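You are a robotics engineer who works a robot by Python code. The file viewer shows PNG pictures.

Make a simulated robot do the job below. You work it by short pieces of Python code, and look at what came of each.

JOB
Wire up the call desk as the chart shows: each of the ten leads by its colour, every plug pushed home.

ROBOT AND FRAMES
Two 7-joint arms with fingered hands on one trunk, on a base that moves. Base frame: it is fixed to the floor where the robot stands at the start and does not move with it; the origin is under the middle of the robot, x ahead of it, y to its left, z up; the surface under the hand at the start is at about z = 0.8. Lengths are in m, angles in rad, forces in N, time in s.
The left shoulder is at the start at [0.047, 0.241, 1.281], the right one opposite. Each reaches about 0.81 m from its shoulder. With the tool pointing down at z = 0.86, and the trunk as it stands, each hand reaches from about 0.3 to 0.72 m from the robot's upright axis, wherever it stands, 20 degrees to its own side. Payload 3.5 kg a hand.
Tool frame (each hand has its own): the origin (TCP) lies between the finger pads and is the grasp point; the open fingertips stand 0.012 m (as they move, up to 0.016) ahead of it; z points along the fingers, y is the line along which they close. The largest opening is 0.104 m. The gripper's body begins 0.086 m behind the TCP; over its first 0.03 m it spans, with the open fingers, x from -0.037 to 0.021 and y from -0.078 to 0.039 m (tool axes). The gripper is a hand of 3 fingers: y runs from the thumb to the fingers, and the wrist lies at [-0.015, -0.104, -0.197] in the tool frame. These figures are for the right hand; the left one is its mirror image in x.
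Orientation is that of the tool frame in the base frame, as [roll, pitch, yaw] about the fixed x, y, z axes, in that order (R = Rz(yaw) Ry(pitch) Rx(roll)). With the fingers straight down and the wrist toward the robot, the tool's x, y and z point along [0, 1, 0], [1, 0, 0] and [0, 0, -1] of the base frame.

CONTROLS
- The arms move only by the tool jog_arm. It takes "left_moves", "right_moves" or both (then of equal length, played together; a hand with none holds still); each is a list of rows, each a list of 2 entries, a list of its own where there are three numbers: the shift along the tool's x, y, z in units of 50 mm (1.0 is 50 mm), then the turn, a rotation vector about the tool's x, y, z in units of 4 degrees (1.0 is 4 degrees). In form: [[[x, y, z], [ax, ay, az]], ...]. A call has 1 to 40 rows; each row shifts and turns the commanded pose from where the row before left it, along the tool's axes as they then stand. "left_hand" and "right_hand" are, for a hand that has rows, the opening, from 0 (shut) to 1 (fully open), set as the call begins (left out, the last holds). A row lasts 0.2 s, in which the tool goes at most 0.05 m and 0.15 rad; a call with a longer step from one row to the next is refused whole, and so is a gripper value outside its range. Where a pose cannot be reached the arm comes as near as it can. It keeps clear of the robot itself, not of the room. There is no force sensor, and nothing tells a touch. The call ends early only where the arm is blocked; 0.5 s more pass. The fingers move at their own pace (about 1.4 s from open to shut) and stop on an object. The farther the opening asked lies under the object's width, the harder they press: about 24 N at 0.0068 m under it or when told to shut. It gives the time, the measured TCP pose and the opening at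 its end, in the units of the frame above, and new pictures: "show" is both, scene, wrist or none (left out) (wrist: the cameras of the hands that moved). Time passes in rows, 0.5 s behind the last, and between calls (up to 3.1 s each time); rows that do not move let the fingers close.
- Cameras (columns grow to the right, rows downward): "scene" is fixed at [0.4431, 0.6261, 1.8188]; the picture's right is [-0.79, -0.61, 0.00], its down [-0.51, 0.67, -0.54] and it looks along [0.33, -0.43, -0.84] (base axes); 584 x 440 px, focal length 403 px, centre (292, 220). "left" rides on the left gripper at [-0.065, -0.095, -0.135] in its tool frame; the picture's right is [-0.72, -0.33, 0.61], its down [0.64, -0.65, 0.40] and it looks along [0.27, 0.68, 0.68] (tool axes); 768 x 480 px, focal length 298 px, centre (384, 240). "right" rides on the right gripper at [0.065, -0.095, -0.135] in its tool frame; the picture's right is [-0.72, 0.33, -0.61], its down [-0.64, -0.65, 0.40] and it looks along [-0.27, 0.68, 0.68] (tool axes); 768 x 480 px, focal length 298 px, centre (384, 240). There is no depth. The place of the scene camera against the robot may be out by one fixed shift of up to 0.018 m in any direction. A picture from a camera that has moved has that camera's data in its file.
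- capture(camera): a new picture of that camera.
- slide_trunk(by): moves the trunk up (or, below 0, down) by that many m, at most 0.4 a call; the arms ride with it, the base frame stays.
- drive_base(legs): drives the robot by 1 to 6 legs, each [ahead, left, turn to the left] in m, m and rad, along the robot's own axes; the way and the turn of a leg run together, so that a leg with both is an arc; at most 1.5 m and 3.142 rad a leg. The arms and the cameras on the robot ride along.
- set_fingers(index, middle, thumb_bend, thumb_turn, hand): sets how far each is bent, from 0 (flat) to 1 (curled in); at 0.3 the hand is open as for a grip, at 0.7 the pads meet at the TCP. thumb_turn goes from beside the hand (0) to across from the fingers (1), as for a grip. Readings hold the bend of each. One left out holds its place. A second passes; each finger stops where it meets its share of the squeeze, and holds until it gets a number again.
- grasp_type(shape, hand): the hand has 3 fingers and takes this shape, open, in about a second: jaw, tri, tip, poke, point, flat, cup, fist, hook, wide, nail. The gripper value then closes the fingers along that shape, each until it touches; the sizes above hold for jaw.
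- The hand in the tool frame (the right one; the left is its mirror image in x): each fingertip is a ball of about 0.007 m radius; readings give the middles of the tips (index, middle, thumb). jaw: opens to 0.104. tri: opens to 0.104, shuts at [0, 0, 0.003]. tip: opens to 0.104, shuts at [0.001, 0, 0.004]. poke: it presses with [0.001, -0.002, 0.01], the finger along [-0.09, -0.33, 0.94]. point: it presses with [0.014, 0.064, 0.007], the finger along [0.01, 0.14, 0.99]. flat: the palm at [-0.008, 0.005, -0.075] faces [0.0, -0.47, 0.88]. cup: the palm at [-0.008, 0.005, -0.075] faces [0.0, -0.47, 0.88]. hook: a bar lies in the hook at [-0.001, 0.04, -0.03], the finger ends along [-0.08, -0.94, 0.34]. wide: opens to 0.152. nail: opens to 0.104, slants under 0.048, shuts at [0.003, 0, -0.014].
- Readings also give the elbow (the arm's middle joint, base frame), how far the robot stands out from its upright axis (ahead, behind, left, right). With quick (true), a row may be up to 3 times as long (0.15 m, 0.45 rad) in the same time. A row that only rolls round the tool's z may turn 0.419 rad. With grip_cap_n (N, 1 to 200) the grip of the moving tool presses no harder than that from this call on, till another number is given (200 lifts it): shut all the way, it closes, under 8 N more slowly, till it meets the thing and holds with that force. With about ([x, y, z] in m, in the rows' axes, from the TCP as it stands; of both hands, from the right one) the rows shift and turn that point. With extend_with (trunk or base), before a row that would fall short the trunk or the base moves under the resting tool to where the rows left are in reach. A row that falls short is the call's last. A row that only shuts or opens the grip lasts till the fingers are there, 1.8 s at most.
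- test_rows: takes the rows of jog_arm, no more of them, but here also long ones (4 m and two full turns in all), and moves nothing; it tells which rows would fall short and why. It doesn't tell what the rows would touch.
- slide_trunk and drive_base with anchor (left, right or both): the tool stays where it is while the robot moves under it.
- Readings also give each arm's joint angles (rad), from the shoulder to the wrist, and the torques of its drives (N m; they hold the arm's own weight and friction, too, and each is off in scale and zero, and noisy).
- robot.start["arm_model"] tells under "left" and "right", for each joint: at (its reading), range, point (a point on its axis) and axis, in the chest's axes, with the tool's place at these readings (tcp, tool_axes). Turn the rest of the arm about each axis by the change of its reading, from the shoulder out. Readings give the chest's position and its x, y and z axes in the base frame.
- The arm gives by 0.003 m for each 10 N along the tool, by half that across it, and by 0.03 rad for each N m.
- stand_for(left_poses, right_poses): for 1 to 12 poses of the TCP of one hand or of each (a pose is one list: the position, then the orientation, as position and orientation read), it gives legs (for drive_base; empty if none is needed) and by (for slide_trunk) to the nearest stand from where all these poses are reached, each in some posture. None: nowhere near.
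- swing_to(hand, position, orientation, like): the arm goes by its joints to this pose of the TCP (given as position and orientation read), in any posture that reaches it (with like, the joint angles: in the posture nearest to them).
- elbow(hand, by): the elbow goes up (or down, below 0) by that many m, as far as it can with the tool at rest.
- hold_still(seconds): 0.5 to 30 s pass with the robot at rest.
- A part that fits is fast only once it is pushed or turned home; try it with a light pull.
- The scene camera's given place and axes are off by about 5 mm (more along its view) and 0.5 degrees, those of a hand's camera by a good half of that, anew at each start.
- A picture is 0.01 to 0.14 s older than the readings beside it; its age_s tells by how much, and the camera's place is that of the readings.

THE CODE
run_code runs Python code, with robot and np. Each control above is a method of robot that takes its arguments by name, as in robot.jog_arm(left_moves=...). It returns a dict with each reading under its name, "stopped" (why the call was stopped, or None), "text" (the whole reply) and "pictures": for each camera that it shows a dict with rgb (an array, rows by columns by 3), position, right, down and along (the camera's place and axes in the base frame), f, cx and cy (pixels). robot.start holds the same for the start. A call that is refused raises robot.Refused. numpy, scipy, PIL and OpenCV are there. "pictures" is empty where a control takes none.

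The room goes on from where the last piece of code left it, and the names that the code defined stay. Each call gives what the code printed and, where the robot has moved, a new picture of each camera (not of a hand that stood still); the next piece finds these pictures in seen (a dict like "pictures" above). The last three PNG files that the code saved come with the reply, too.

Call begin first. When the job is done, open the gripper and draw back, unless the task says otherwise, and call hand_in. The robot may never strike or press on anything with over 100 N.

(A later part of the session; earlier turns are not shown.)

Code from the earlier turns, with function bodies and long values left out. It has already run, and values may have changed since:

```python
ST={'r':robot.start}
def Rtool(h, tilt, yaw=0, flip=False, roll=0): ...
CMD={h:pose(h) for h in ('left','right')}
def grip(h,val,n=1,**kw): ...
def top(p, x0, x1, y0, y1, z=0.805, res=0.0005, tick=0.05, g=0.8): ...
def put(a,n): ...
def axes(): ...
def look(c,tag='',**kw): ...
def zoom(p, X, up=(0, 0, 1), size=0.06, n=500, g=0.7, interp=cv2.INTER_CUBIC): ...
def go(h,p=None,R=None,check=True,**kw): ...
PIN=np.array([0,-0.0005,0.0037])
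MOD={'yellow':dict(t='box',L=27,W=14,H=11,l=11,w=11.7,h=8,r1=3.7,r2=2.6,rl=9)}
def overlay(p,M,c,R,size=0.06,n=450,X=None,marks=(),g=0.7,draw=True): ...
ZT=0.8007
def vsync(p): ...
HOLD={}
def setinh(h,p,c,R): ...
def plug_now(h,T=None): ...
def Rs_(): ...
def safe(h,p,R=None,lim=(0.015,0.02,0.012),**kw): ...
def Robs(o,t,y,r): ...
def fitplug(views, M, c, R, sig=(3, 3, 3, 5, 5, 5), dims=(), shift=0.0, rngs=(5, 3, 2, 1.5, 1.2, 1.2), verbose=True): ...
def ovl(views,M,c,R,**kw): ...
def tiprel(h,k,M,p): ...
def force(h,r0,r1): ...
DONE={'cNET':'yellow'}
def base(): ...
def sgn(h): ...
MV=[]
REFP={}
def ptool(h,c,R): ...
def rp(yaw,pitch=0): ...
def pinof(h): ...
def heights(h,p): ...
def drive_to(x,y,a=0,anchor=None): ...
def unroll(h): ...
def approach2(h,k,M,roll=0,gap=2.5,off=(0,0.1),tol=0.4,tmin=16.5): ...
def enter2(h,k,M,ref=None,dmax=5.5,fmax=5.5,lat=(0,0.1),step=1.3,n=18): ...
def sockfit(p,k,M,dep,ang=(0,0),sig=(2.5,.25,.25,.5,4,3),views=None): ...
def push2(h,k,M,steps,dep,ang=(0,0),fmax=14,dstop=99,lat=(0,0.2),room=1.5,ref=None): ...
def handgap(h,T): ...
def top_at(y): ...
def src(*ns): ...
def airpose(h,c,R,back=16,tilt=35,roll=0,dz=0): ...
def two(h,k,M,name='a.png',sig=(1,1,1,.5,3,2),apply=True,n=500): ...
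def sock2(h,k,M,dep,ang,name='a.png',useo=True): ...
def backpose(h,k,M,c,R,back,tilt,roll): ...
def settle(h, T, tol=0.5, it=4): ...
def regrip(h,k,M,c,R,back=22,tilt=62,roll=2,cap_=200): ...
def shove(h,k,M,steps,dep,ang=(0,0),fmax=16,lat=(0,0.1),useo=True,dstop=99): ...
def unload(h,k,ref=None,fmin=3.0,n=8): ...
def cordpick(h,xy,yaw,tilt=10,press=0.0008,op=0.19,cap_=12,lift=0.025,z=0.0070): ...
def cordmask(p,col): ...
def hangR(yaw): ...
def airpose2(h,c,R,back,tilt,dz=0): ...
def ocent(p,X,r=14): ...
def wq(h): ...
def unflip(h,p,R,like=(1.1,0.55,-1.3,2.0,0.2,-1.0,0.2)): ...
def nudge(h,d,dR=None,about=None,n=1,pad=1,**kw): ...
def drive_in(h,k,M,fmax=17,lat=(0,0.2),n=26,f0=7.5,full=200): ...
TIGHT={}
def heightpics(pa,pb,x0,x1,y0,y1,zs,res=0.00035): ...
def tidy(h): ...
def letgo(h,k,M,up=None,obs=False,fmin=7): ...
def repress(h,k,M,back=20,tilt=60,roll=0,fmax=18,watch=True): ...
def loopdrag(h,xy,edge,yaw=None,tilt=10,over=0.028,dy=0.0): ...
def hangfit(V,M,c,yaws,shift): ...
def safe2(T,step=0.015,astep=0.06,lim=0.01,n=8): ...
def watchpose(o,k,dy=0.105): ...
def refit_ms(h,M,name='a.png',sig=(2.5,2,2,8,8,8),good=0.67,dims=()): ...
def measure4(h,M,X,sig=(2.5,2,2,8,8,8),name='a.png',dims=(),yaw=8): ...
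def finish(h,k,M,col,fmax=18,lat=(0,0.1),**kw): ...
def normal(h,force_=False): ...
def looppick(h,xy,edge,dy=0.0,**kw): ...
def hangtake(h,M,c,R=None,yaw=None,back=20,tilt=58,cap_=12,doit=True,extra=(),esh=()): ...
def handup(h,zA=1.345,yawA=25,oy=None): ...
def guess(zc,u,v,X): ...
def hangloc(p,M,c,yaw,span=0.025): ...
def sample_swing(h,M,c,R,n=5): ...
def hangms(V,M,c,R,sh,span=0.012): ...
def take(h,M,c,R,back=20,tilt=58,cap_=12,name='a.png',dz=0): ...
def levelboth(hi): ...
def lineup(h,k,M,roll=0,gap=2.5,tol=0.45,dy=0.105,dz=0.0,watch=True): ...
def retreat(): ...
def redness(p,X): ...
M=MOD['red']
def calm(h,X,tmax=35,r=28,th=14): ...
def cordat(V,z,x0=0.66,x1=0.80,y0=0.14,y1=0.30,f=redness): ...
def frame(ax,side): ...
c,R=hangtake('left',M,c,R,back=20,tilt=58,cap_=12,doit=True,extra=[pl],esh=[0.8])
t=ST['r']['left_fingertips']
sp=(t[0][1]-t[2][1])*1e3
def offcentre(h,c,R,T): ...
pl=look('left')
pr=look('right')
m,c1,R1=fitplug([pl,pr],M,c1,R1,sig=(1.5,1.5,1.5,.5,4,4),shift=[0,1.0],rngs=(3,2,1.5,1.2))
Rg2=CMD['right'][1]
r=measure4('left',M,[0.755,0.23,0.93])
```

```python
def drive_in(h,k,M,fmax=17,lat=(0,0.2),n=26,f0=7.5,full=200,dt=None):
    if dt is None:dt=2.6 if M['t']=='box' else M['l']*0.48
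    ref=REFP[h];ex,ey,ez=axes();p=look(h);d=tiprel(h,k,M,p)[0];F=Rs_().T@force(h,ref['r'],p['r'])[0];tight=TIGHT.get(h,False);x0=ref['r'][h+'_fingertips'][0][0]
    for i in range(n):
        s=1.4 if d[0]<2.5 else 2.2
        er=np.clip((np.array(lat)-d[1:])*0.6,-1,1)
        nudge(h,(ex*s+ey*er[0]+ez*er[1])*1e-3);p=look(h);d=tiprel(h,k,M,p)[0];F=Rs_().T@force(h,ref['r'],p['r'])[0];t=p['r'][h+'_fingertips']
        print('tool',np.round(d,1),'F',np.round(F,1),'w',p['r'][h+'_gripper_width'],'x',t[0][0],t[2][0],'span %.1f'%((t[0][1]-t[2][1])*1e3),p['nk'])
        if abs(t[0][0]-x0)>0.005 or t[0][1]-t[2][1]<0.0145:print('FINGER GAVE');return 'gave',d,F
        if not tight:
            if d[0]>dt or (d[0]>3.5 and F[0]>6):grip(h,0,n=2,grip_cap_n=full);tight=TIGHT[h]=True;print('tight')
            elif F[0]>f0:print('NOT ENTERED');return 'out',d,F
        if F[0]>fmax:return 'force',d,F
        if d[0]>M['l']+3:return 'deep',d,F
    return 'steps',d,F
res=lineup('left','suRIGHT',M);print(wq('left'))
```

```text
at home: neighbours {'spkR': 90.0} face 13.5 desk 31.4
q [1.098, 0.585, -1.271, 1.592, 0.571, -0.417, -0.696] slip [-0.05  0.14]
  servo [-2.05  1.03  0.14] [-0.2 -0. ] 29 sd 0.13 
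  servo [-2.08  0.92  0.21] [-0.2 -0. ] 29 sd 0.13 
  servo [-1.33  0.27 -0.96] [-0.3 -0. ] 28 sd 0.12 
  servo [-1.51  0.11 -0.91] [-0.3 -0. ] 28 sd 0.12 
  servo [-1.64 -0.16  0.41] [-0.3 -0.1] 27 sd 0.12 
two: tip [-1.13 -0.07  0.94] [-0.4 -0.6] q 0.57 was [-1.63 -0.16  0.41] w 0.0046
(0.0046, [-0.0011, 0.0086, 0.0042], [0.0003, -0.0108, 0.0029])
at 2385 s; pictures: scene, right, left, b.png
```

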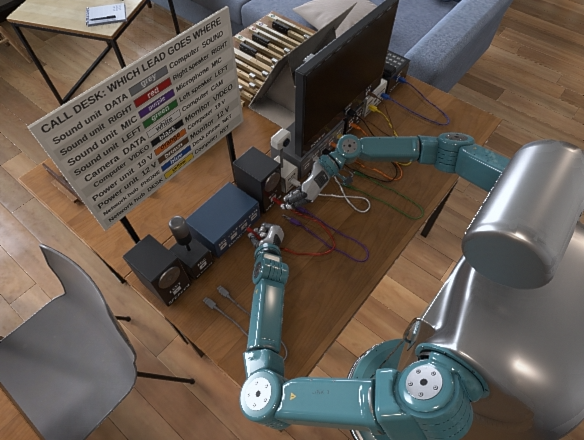

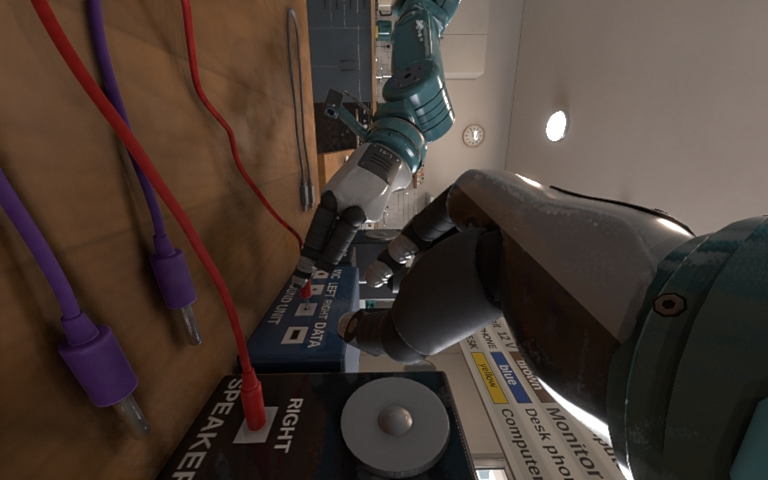

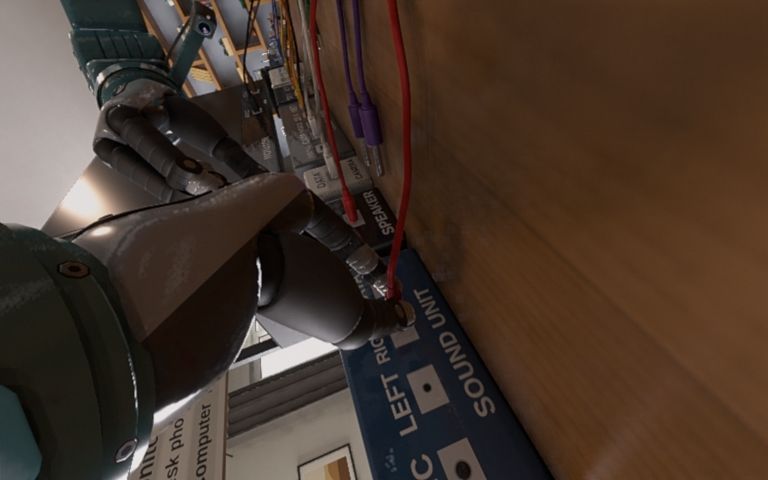

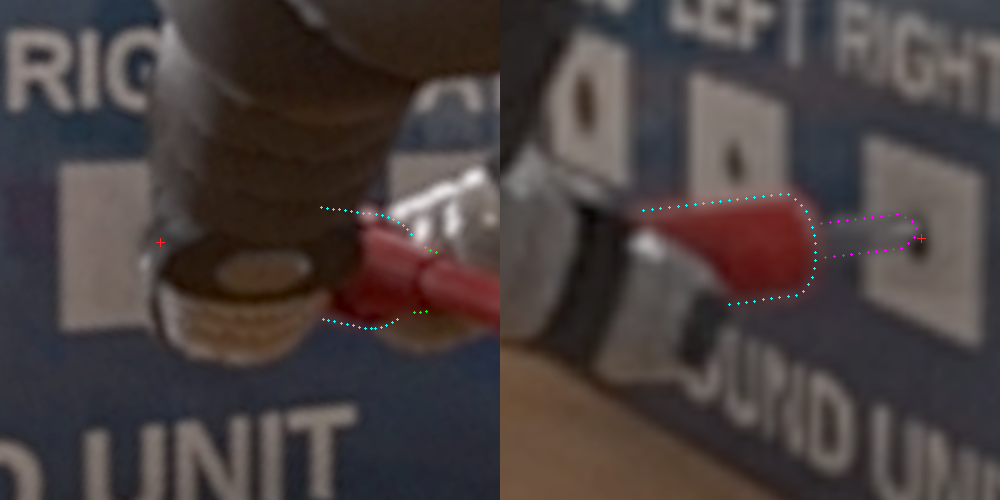

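```python
g=finish('left','suRIGHT',M,'red',lat=(0.0,-0.25),fmax=17);print(g)
```

```text
tool [-0.9 -0.7  0.5] F [ 2.2 -1.9 -1.4] w 0.0046 x -0.0011 0.0003 span 19.4 28
tool [ 0.7 -0.3  0.3] F [ 1.5 -1.3 -0.8] w 0.0046 x -0.0011 0.0003 span 19.4 28
tool [ 2.3 -0.2 -0.3] F [ 4.1 -2.3 -1.7] w 0.0046 x -0.0011 0.0003 span 19.4 28
tool [ 3.2  0.3 -0.1] F [ 3.2 -1.9 -1.2] w 0.0064 x -0.0011 0.0003 span 19.4 28
tool [ 4.9 -0.  -0.3] F [ 4.9 -1.6 -1. ] w 0.0056 x -0.0011 -0.0012 span 18.9 28
tool [ 7.3  0.1 -0.4] F [ 6.2 -2.5 -1.9] w 0.0054 x -0.0011 0.0005 span 19.0 28
tight
tool [ 7.9  2.2 -6.2] F [ 9.1 -5.3  6.2] w 0.003 x -0.0032 0.0026 span 4.3 25
FINGER GAVE
gave
STILL HELD 7.206886789776393 [ 7.9738 -0.7194] 0.6066718823446561
None
at 2391 s; pictures: scene, left, a.png
```

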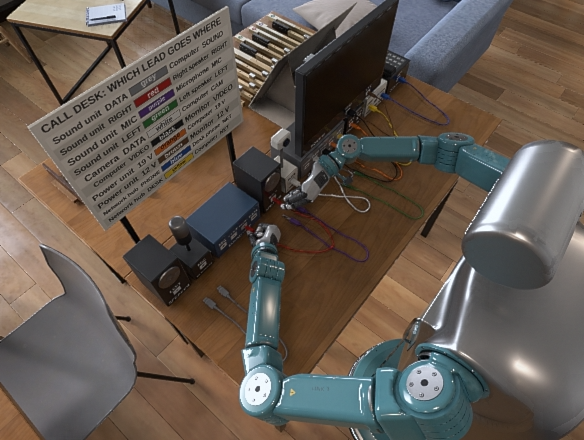

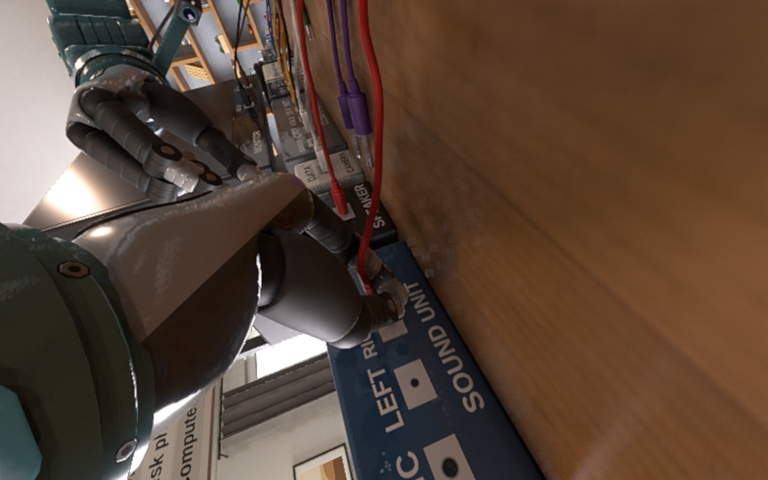

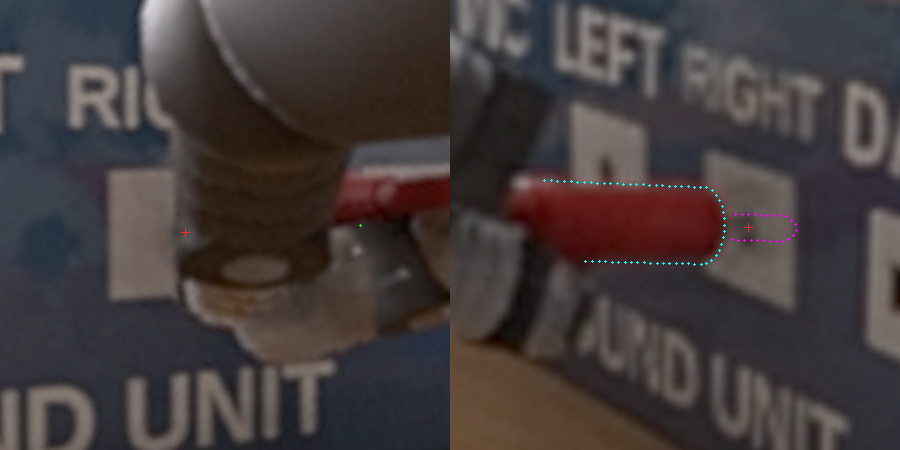

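```python
HOLD.pop('left',None);TIGHT['left']=False
grip('left',0.2,n=4,grip_cap_n=200);p,dp,an,q,c,R=sock2('left','suRIGHT',M,7,(0,0));print(dp,an,q,ST['r']['left_fingertips'])
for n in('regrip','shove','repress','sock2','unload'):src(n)
```

```text
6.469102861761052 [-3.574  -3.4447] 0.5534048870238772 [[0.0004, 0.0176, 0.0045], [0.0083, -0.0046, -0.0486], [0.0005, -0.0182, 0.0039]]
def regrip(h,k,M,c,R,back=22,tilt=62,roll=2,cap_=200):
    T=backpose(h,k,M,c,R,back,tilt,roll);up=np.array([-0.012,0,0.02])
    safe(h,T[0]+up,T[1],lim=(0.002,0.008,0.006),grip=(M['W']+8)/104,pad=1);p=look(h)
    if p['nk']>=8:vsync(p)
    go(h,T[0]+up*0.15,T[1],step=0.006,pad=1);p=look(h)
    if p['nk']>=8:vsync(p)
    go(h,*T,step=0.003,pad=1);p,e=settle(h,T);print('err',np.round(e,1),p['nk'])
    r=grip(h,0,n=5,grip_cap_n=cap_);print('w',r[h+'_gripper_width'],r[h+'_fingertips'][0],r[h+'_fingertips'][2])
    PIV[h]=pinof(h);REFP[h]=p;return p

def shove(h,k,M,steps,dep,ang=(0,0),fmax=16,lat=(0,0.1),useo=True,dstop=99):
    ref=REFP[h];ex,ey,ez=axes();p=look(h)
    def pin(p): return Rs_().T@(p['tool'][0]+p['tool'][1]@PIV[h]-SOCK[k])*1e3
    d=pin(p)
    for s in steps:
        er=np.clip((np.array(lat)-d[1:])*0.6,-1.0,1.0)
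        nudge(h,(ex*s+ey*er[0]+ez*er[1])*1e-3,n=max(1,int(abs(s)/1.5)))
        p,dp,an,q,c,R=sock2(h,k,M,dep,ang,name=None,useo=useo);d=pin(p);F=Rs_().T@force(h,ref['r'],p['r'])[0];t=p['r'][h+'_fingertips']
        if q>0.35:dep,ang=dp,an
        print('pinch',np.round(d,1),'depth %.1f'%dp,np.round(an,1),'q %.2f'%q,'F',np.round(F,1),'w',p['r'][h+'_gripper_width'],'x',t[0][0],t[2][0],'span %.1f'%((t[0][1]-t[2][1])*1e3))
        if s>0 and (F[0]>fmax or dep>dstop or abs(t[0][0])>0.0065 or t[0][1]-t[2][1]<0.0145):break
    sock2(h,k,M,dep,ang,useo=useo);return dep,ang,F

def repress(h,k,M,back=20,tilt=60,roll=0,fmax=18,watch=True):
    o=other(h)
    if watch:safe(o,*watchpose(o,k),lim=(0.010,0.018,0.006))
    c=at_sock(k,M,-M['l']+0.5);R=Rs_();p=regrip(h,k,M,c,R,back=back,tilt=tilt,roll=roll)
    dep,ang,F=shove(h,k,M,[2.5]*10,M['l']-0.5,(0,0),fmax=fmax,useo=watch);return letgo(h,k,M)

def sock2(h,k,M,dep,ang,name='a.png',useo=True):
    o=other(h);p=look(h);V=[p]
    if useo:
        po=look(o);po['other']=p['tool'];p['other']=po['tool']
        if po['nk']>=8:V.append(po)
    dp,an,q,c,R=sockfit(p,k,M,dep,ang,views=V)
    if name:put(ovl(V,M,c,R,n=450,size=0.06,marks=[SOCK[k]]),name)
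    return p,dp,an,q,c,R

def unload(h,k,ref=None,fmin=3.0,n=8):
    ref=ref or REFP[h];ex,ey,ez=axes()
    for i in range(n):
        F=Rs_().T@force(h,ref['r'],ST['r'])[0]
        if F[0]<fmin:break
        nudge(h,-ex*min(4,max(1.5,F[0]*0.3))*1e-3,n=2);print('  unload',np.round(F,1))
at 2392 s; pictures: scene, left, a.png
```

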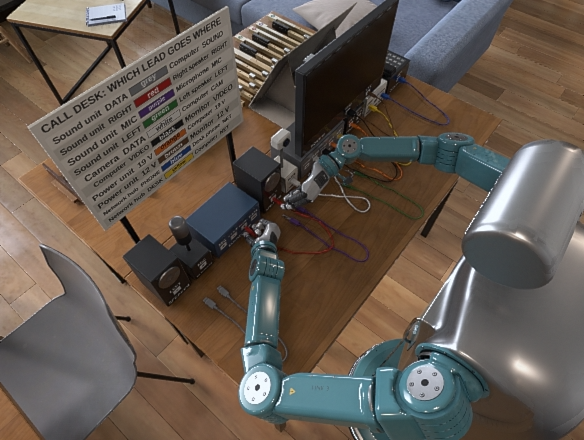

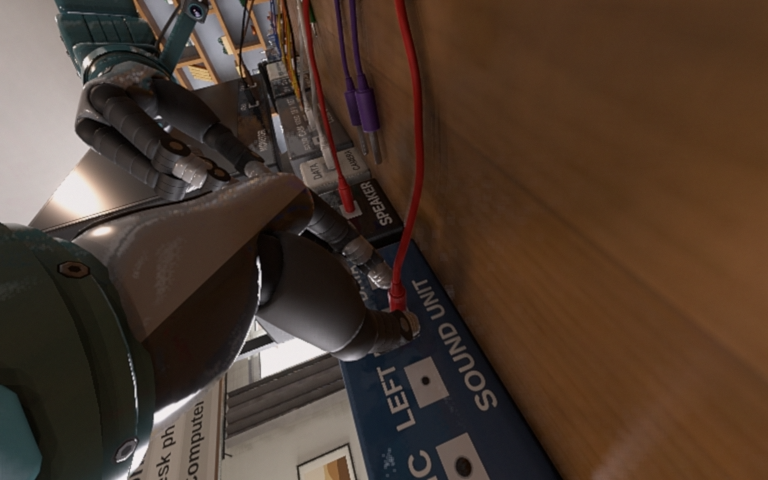

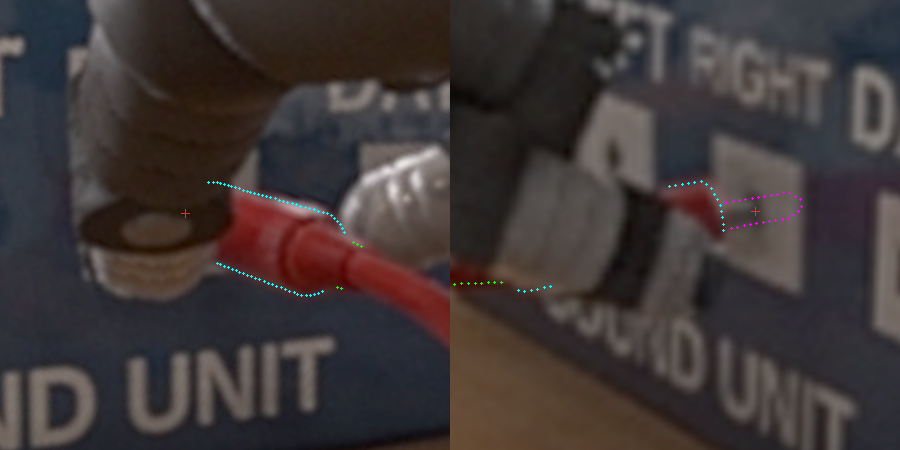

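```python
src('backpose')
go('left',CMD['left'][0]+[-0.012,0,0.018],step=0.006,check=False,pad=1)
p,dp,an,q,c,R=sock2('left','suRIGHT',M,6.5,an,name='b.png');print(dp,an,q)
p=regrip('left','suRIGHT',M,c+[0,0,0.0009],R,back=32.5,tilt=58,roll=0,cap_=12)
p,dp,an,q,c,R=sock2('left','suRIGHT',M,dp,an);print(dp,an,q,offcentre('left',c,R,p['tool']))
```

```text
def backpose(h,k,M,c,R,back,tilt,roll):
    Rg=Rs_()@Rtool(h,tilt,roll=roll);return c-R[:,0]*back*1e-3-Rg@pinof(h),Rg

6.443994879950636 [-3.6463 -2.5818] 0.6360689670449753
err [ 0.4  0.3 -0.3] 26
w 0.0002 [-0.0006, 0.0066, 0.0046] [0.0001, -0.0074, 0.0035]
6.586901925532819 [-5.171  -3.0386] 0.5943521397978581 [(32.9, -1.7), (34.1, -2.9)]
at 2400 s; pictures: scene, left, b.png, a.png
```

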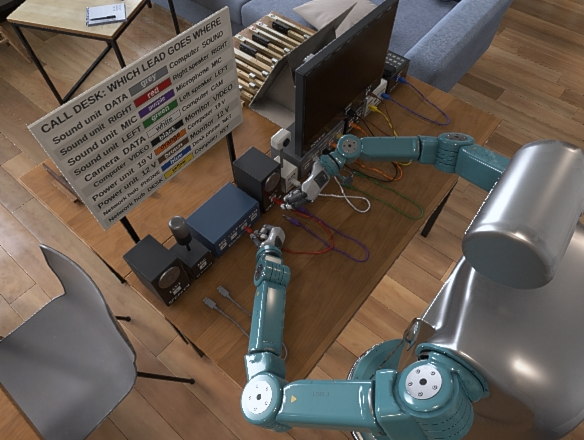

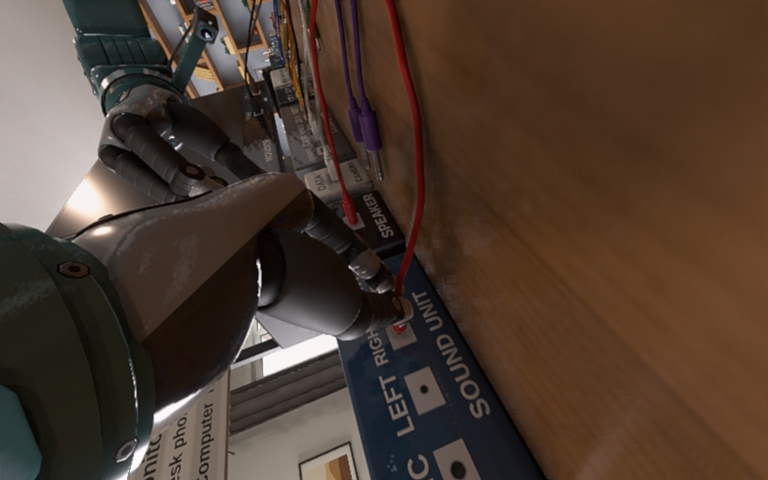

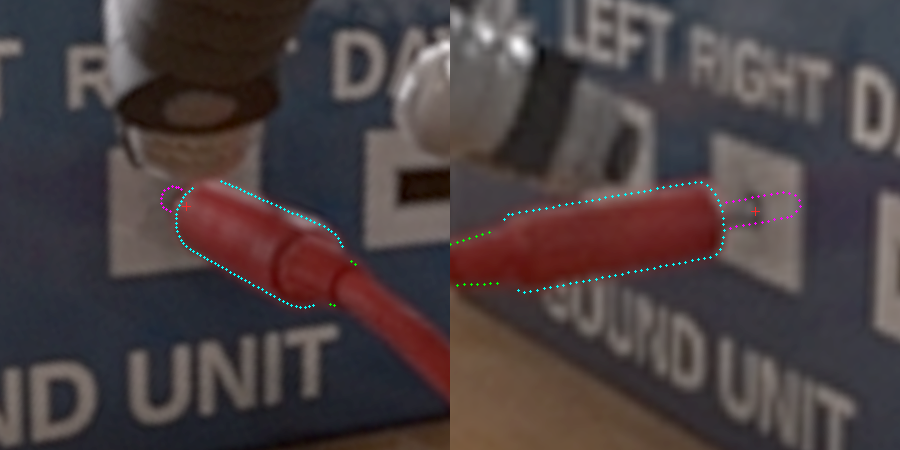

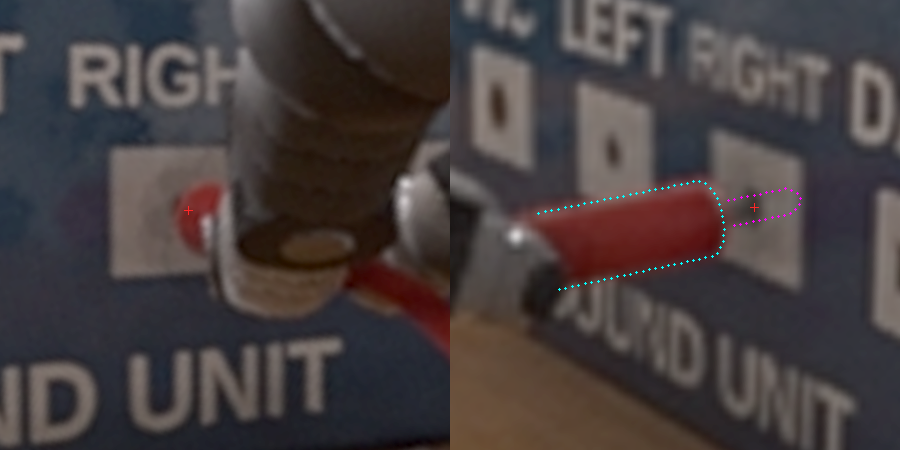

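```python
grip('left',0.15,n=3);nudge('left',[0.0008,0,-0.0015],n=2,pad=2);p0=look('left');REFP['left']=p0
r=grip('left',0,n=5,grip_cap_n=12);t=ST['r']['left_fingertips'];print(wq('left'),'span %.1f'%((t[0][1]-t[2][1])*1e3))
p,dp,an,q,c,R=sock2('left','suRIGHT',M,dp,an);print(dp,an,q,offcentre('left',c,R,p['tool']))
```

```text
(0.0055, [-0.0024, 0.007, 0.0041], [0.0005, -0.0088, 0.0015]) span 15.8
6.615561998334487 [-4.1306 -3.6356] 0.6131616332591941 [(32.2, 1.8), (33.6, -2.1)]
at 2404 s; pictures: scene, left, a.png
```

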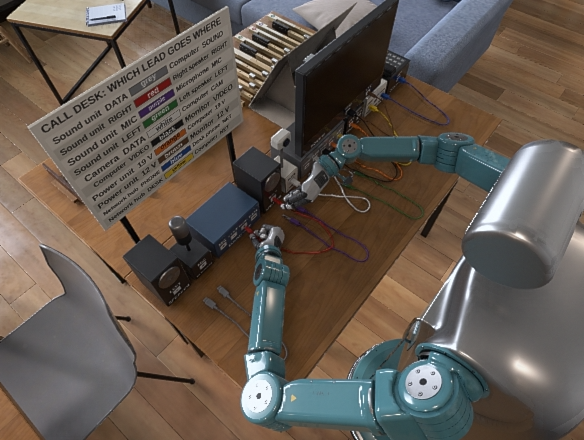

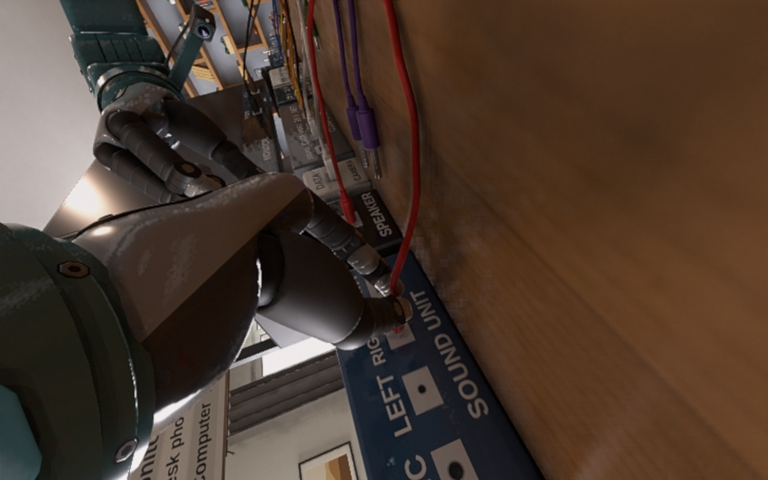

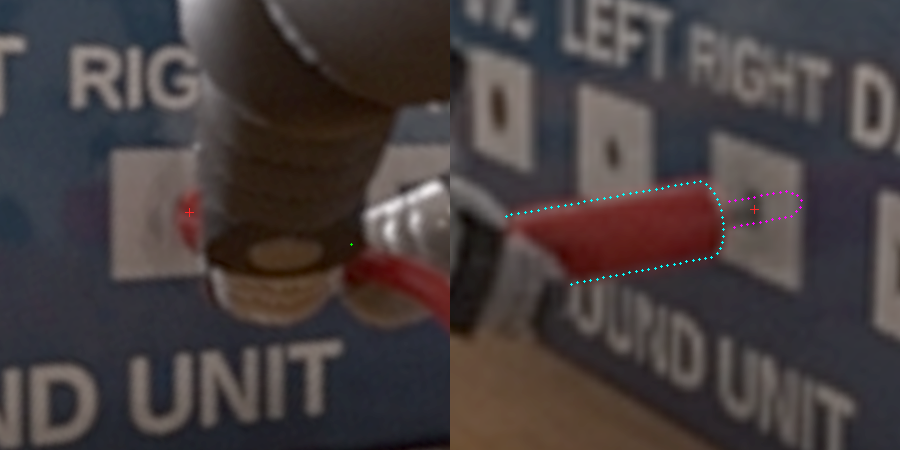

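```python
dep,ang,F=shove('left','suRIGHT',M,[0.5,1,1.5,1.5,1.5,1.5,1.5,1.5,1.5,1.5],dp,an,fmax=16,lat=(0,0.0));print(dep,ang,F)
```

```text
pinch [-38.3   0.5  -1.5] depth 6.8 [-3.2 -4.2] q 0.57 F [-1.1  0.8  0.9] w 0.0056 x -0.0024 0.0005 span 15.8
pinch [-38.2  -0.1  -0.8] depth 7.0 [-2.1 -3.9] q 0.60 F [ 0.7 -0.3  0.5] w 0.0056 x -0.0024 0.0005 span 15.8
pinch [-37.7  -0.3  -0.7] depth 7.1 [-1.7 -3.2] q 0.60 F [2.  0.3 0.8] w 0.0056 x -0.0024 0.0005 span 15.8
pinch [-37.3  -0.1  -1. ] depth 7.2 [-2.  -2.5] q 0.58 F [ 3.9 -0.5  0.3] w 0.0058 x -0.0014 0.0005 span 15.3
pinch [-36.1  -0.2  -0.4] depth 7.7 [-1.7 -1.6] q 0.54 F [ 5.7 -0.4  0.6] w 0.0058 x -0.0014 -0.0002 span 15.8
pinch [-35.   -0.    0.2] depth 8.0 [0.1 0.7] q 0.54 F [ 8.  -0.6  0.6] w 0.0059 x -0.0014 -0.0002 span 15.8
pinch [-34.3  -0.6  -0.1] depth 8.3 [-0.9  2.4] q 0.56 F [ 8.2 -0.1  1. ] w 0.0059 x -0.0014 -0.0002 span 15.8
pinch [-33.4  -0.7   0.6] depth 8.9 [0.3 2.7] q 0.52 F [10.1 -0.   0.9] w 0.0061 x -0.0014 -0.0023 span 16.1
pinch [-33.1  -0.1   0.1] depth 9.2 [-0.5  2.1] q 0.53 F [10.   0.3  1.3] w 0.0061 x -0.0014 -0.0023 span 16.1
pinch [-29.9   0.7  -0.2] depth 12.5 [-1.   0.6] q 0.54 F [ 9.3 -0.7 -0.2] w 0.0061 x -0.0014 -0.0011 span 15.1
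12.478462055628212 [-1.0178  0.5964] [ 9.3483 -0.7134 -0.1936]
at 2410 s; pictures: scene, left, a.png
```

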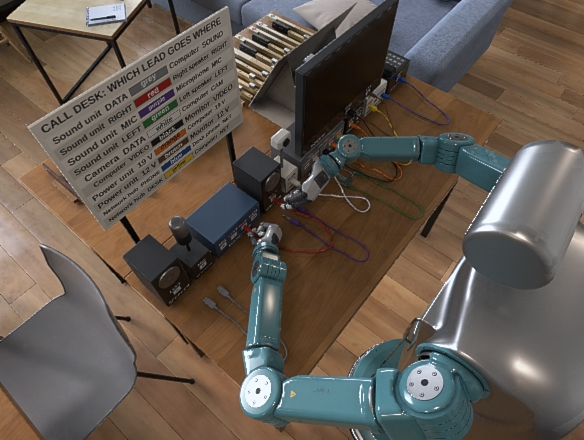

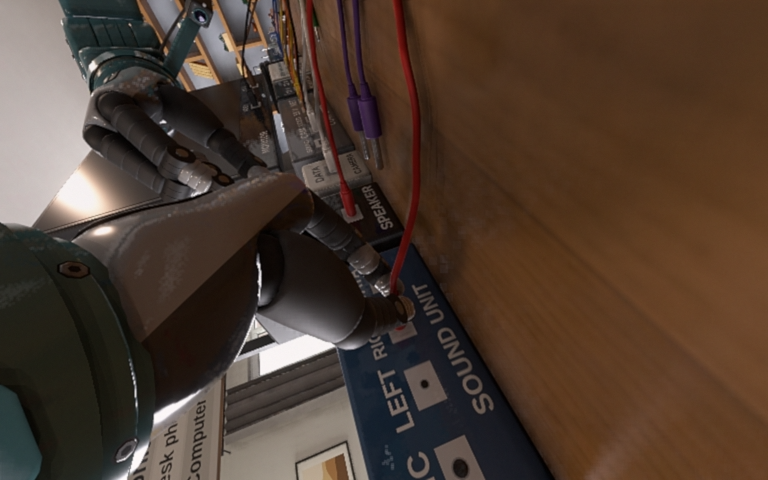

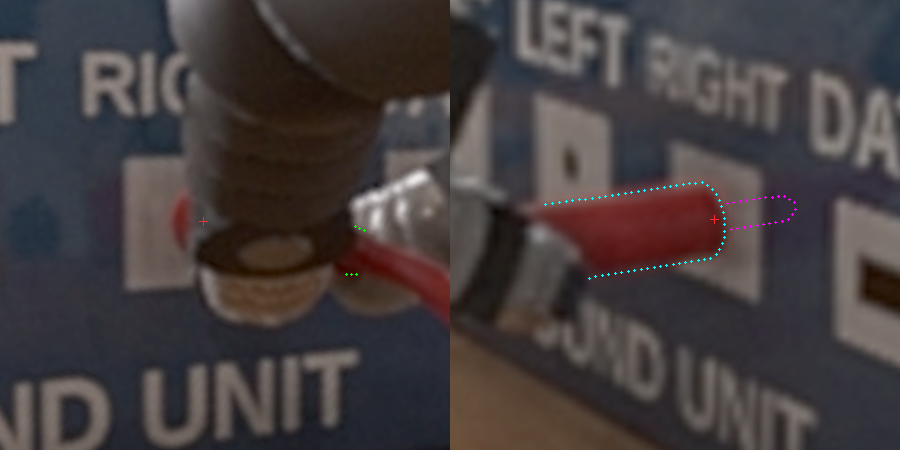

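```python
dep,ang,F=shove('left','suRIGHT',M,[1.5]*7,dep,ang,fmax=15.5,lat=(0,0.0));print(dep,ang,F)
g=letgo('left','suRIGHT',M);DONE['suRIGHT']='red';print(g)
```

```text
pinch [-29.4   0.   -0.4] depth 13.0 [-1.1  1.3] q 0.55 F [8.5 0.4 0.5] w 0.0061 x -0.0014 -0.0011 span 15.1
pinch [-28.9  -0.1   0. ] depth 13.2 [-0.3  1.2] q 0.51 F [10.3  0.8  1.8] w 0.0061 x -0.0014 -0.0026 span 15.7
pinch [-28.7  -0.1  -0. ] depth 13.4 [-0.4  1.2] q 0.50 F [14.2 -0.4  0.2] w 0.0063 x -0.0014 -0.0026 span 15.7
pinch [-28.4  -0.3  -0.2] depth 13.3 [-0.8  1.9] q 0.51 F [14.2 -0.1  0.7] w 0.0064 x -0.0014 -0.0026 span 15.7
pinch [-28.1  -0.5   0.2] depth 13.2 [-1.1  1.6] q 0.51 F [17.1 -0.1  1.5] w 0.0064 x -0.0014 -0.0026 span 15.7
13.196953629460822 [-1.0629  1.6487] [17.083  -0.1485  1.5153]
  unload [17.1 -0.1  1.5]
  unload [13.   0.3  1.1]
suRIGHT tip rel mm (in,left,up) [13.41  0.02 -0.18] roll,pitch(down+),yaw [-0.   0.7 -0.2]
GAP 0.19 q 0.63 46 34
0.19370970632781415
at 2417 s; pictures: scene, left, a.png
```

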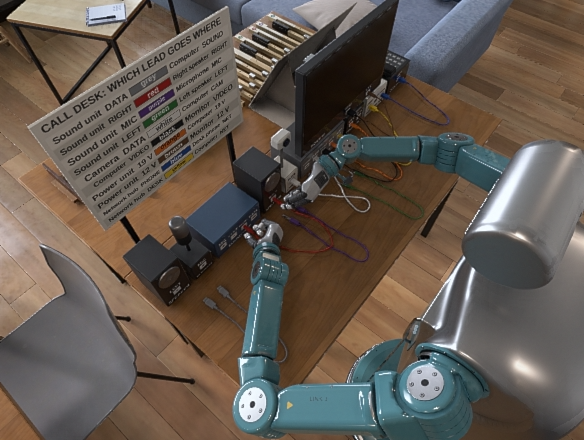

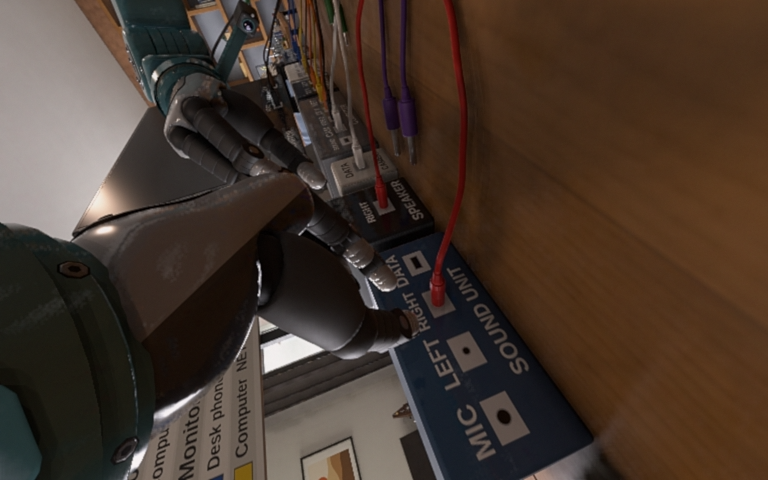

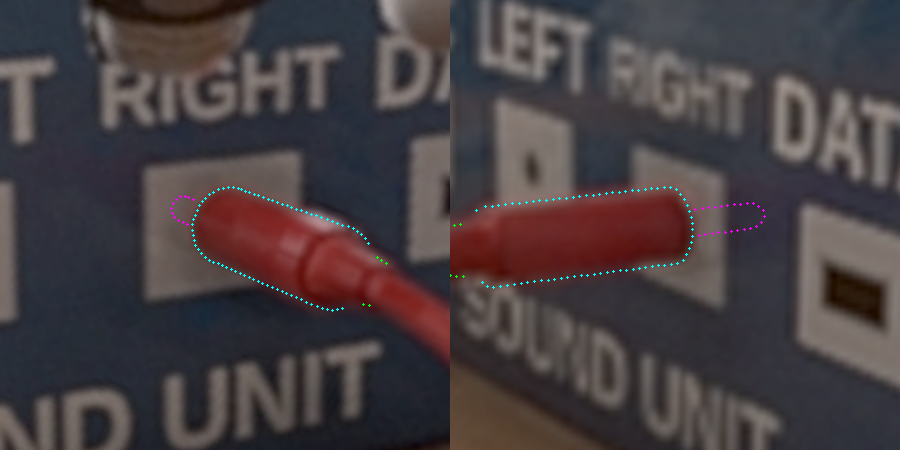

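```python
retreat();p=look('right');put(top(p,0.95,0.50,0.35,-0.25,res=0.0006),'c.png')
drive_to(0.10,0.26)
safe('left',[0.66,0.42,0.90],Rtool('left',15),pad=1);pb=look('left');print(pb['nk'])
put(top(pb,0.93,0.50,0.58,0.1,res=0.0006,z=0.803),'a.png')
```

```text
base [0.0988, 0.1606, -0.001]
[1.037, 0.965, -0.485, 2.073, 1.524, -1.353, -0.878] [ 0.0003 -0.0004 -0.0001]
base [0.1018, 0.2595, -0.002]
0
at 2430 s; pictures: scene, right, left, c.png, a.png
```

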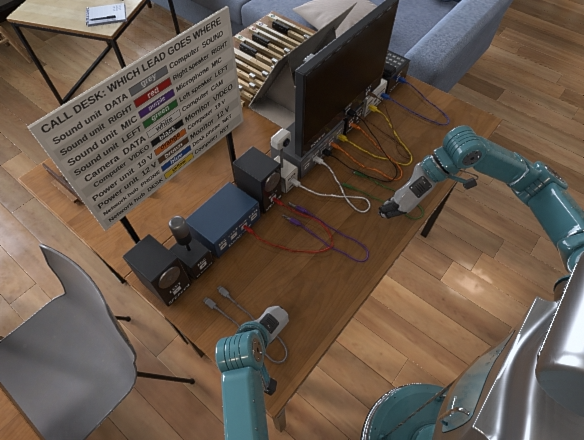

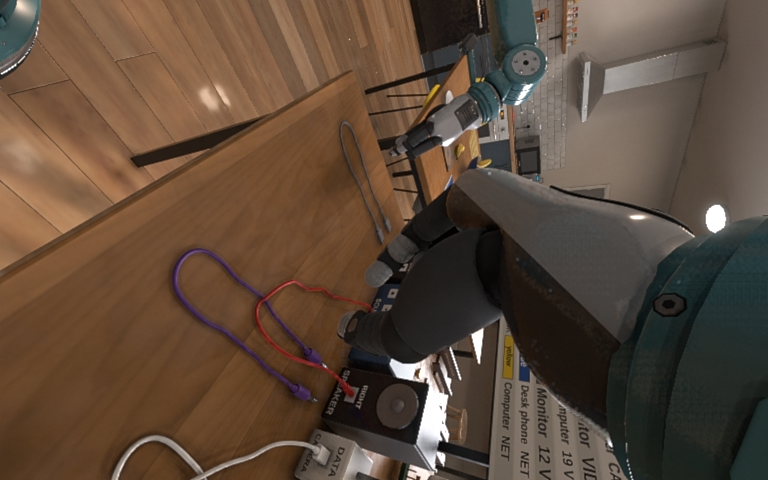

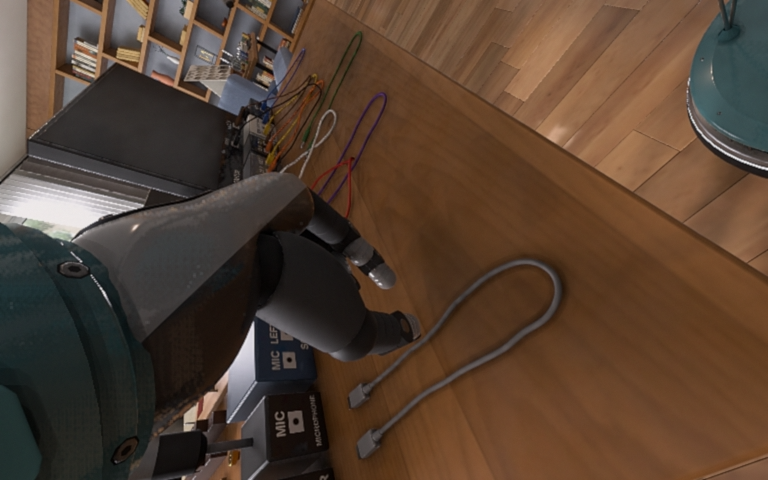

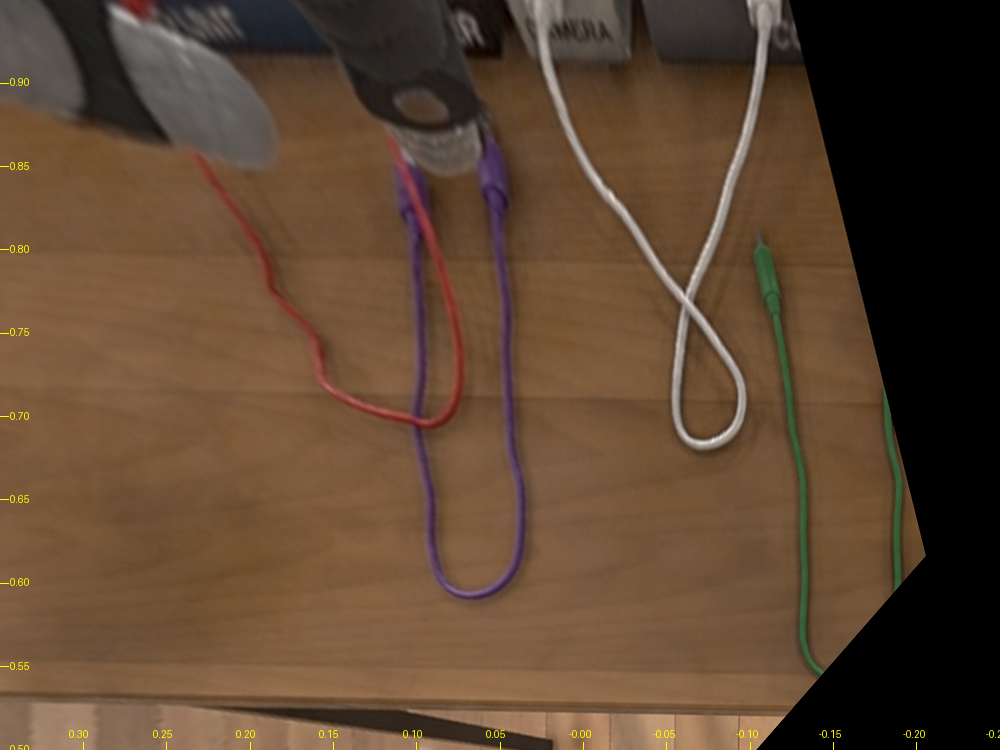

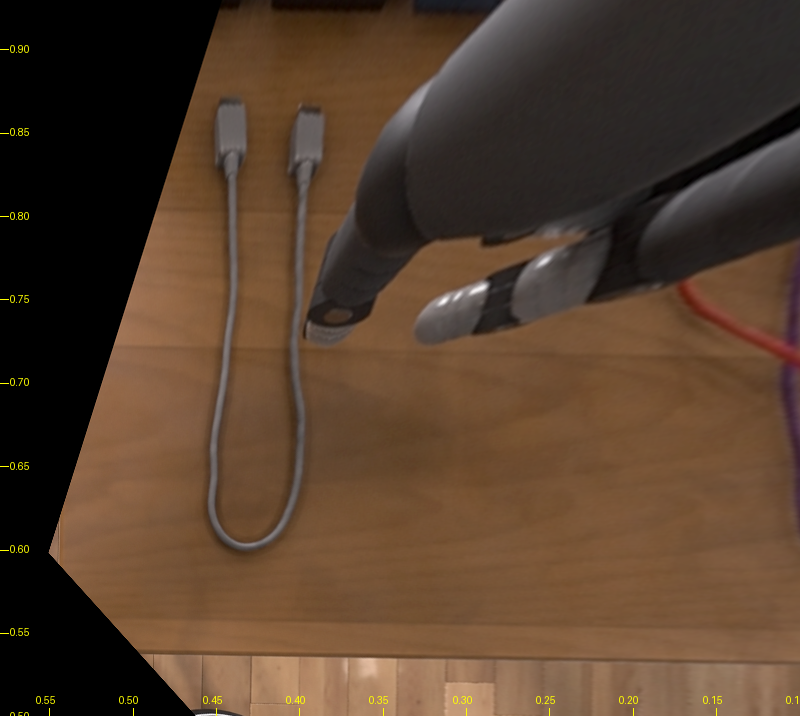

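```python
def looppick2(h,xy,edge,dy=0.0,over=0.031,zp=0.0,tilt=10):
    s=sgn(h);Rg=Rtool(h,tilt,yaw=s*90);P=np.array([xy[0]-0.002,xy[1],ZT+0.0084])-Rg@PIN
    safe(h,P+[0,0,0.03],Rg,grip=0.2,pad=1);p0=look(h)
    if p0['nk']>=8:vsync(p0)
    go(h,P+[0,0,0.004],step=0.008,pad=1);p1=look(h);go(h,P,step=0.002,pad=1);p2=look(h);print('h',heights(h,p2),np.round(force(h,p1['r'],p2['r'])[0],1),p2['nk'])
    Q=P+[edge-over-0.0085-(xy[0]-0.002),dy,0];go(h,Q,step=0.006,pad=1);p3=look(h)
    go(h,Q+[0.0085,0,0.002],step=0.003,pad=1)
    go(h,Q+[0.0085,0,zp-0.0084],step=0.003,pad=1);p4=look(h)
    grip(h,0,n=5,grip_cap_n=12);p5=look(h)
    go(h,CMD[h][0]+[-0.006,0.0,0.022],step=0.006,pad=1);p6=look(h);t=ST['r'][h+'_fingertips'];print(wq(h),'span %.1f'%((t[0][1]-t[2][1])*1e3))
    put(np.hstack([zoom(q,q['tool'][0],size=0.08,n=330)['rgb'] for q in (p3,p4,p5,p6)]),'a.png');return (t[0][1]-t[2][1])*1e3
sp=looppick2('left',(0.602,0.429),0.529+0.019*0.43,zp=0.0002)
```

```text
h [ 7.9 10.1] [-0.3  0.1 -1.7] 0
(0.0, [-0.0014, 0.0052, 0.0035], [-0.0001, -0.0077, 0.0046]) span 12.9
at 2446 s; pictures: scene, left, a.png
```

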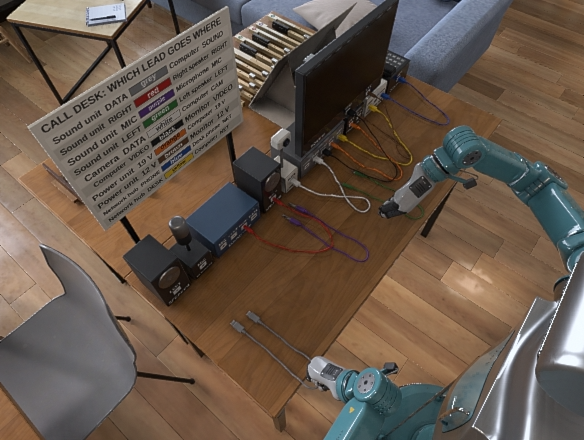

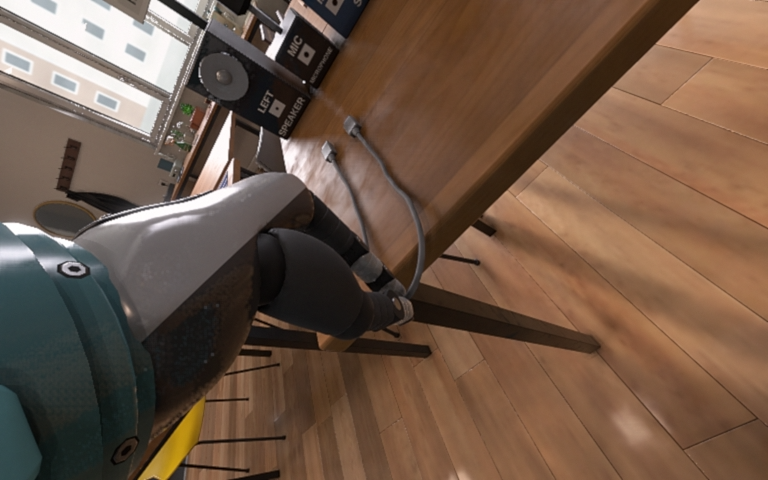

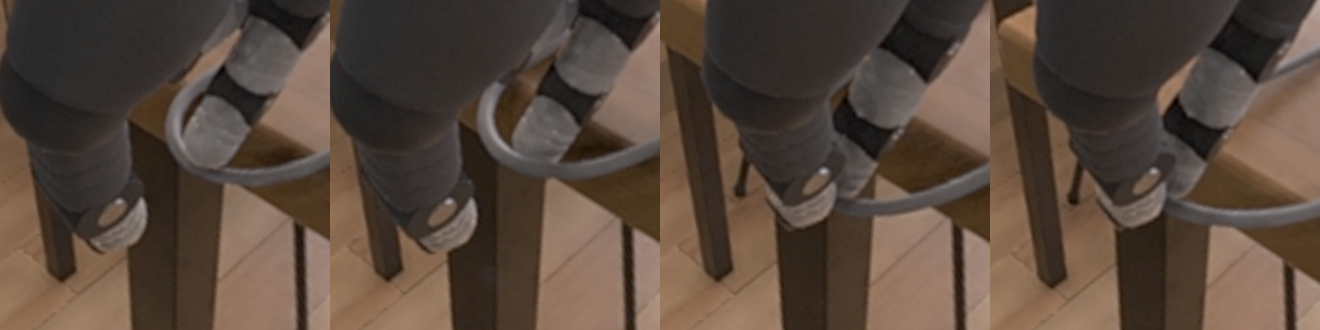

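```python
def span(h):
    t=ST['r'][h+'_fingertips'];return round((t[0][1]-t[2][1])*1e3,1)
safe('right',[0.62,0.08,0.98],Robs('right',30,15,0))
safe('left',[0.53,0.43,0.90],step=0.008,lim=(0.01,0.0,0.01));print(span('left'))
safe('left',[0.60,0.43,1.0],Rtool('left',15,yaw=65),step=0.008,astep=0.05);print(span('left'))
safe('left',[0.65,0.42,1.10],Rtool('left',20,yaw=35),step=0.008,astep=0.05);print(span('left'))
safe('left',[0.60,0.33,1.18],Rtool('left',25,yaw=0),step=0.008,astep=0.05,pad=1);print(span('left'))
safe('left',[0.56,0.30,1.18],Rtool('left',25,yaw=-5),step=0.008,astep=0.05)
drive_to(0.24,0.13);print(base(),CMD['left'][0],CMD['right'][0])
safe('right',[0.745,CMD['left'][0][1]-0.17,0.95],Robs('right',30,15,0),pad=2)
X=CMD['left'][0]+[0,0,-0.28];calm('right',X,tmax=30,r=40);pr=look('right');zc=zoom(pr,X,size=0.16,n=640,g=0.55);put(zc['rgb'],'a.png');print(pr['nk'],span('left'))
```

```text
12.9
12.9
12.9
12.9
base [0.2378, 0.1284, 0.003]
[0.2378 0.1284 0.003 ] [0.695  0.1716 1.1807] [ 0.7537 -0.0511  0.9786]
  t 2 change 75.6
  t 10 change 7.9
13 12.9
at 2477 s; pictures: scene, right, left, a.png
```

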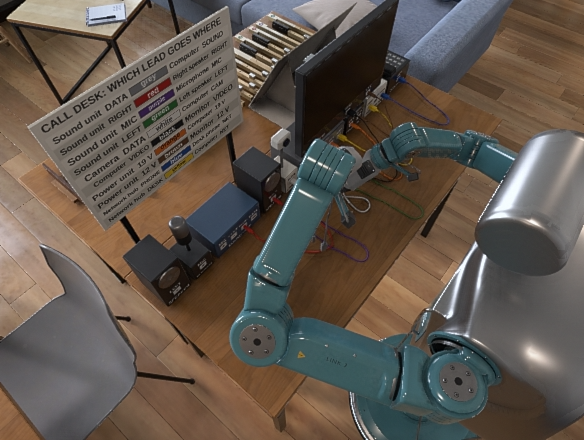

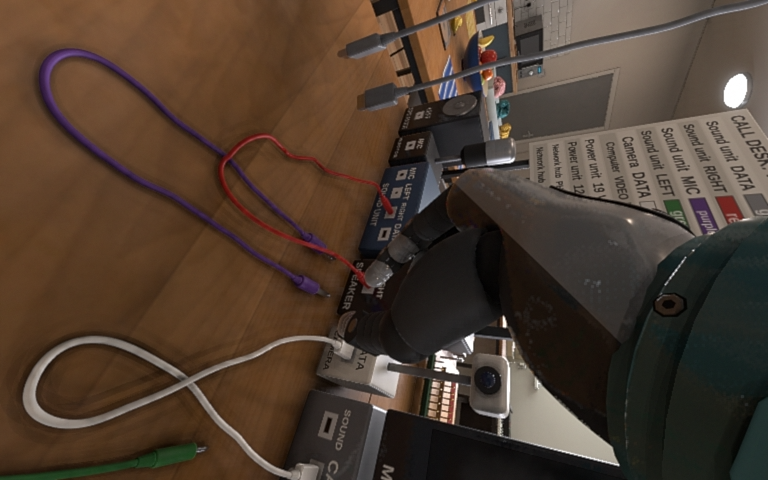

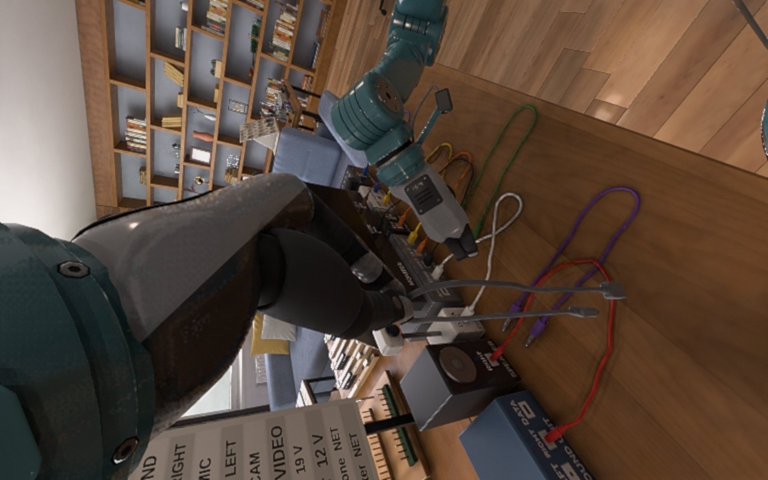

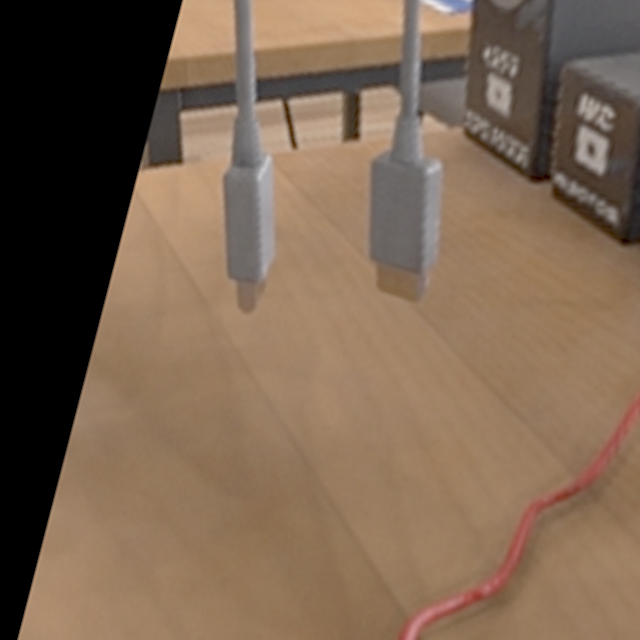

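```python
M=MOD['grey'];pl=look('left')
cn,Rn=hangloc(pr,M,guess(zc,250,279,X),[-170,-150,-10,-30]);cf,Rf=hangloc(pr,M,guess(zc,404,266,X),[-130,-110,-50])
put(np.hstack([overlay(pr,M,cn,Rn,n=330,g=0.6),overlay(pl,M,cn,Rn,n=330,g=0.6),overlay(pr,M,cf,Rf,n=330,g=0.6),overlay(pl,M,cf,Rf,n=330,g=0.6)]),'a.png')
```

```text
hang at [0.6812 0.1828 0.9122] yaw -34 q 0.81
hang at [0.7167 0.17   0.9132] yaw -145 q 0.80
at 2477 s; pictures: a.png
```

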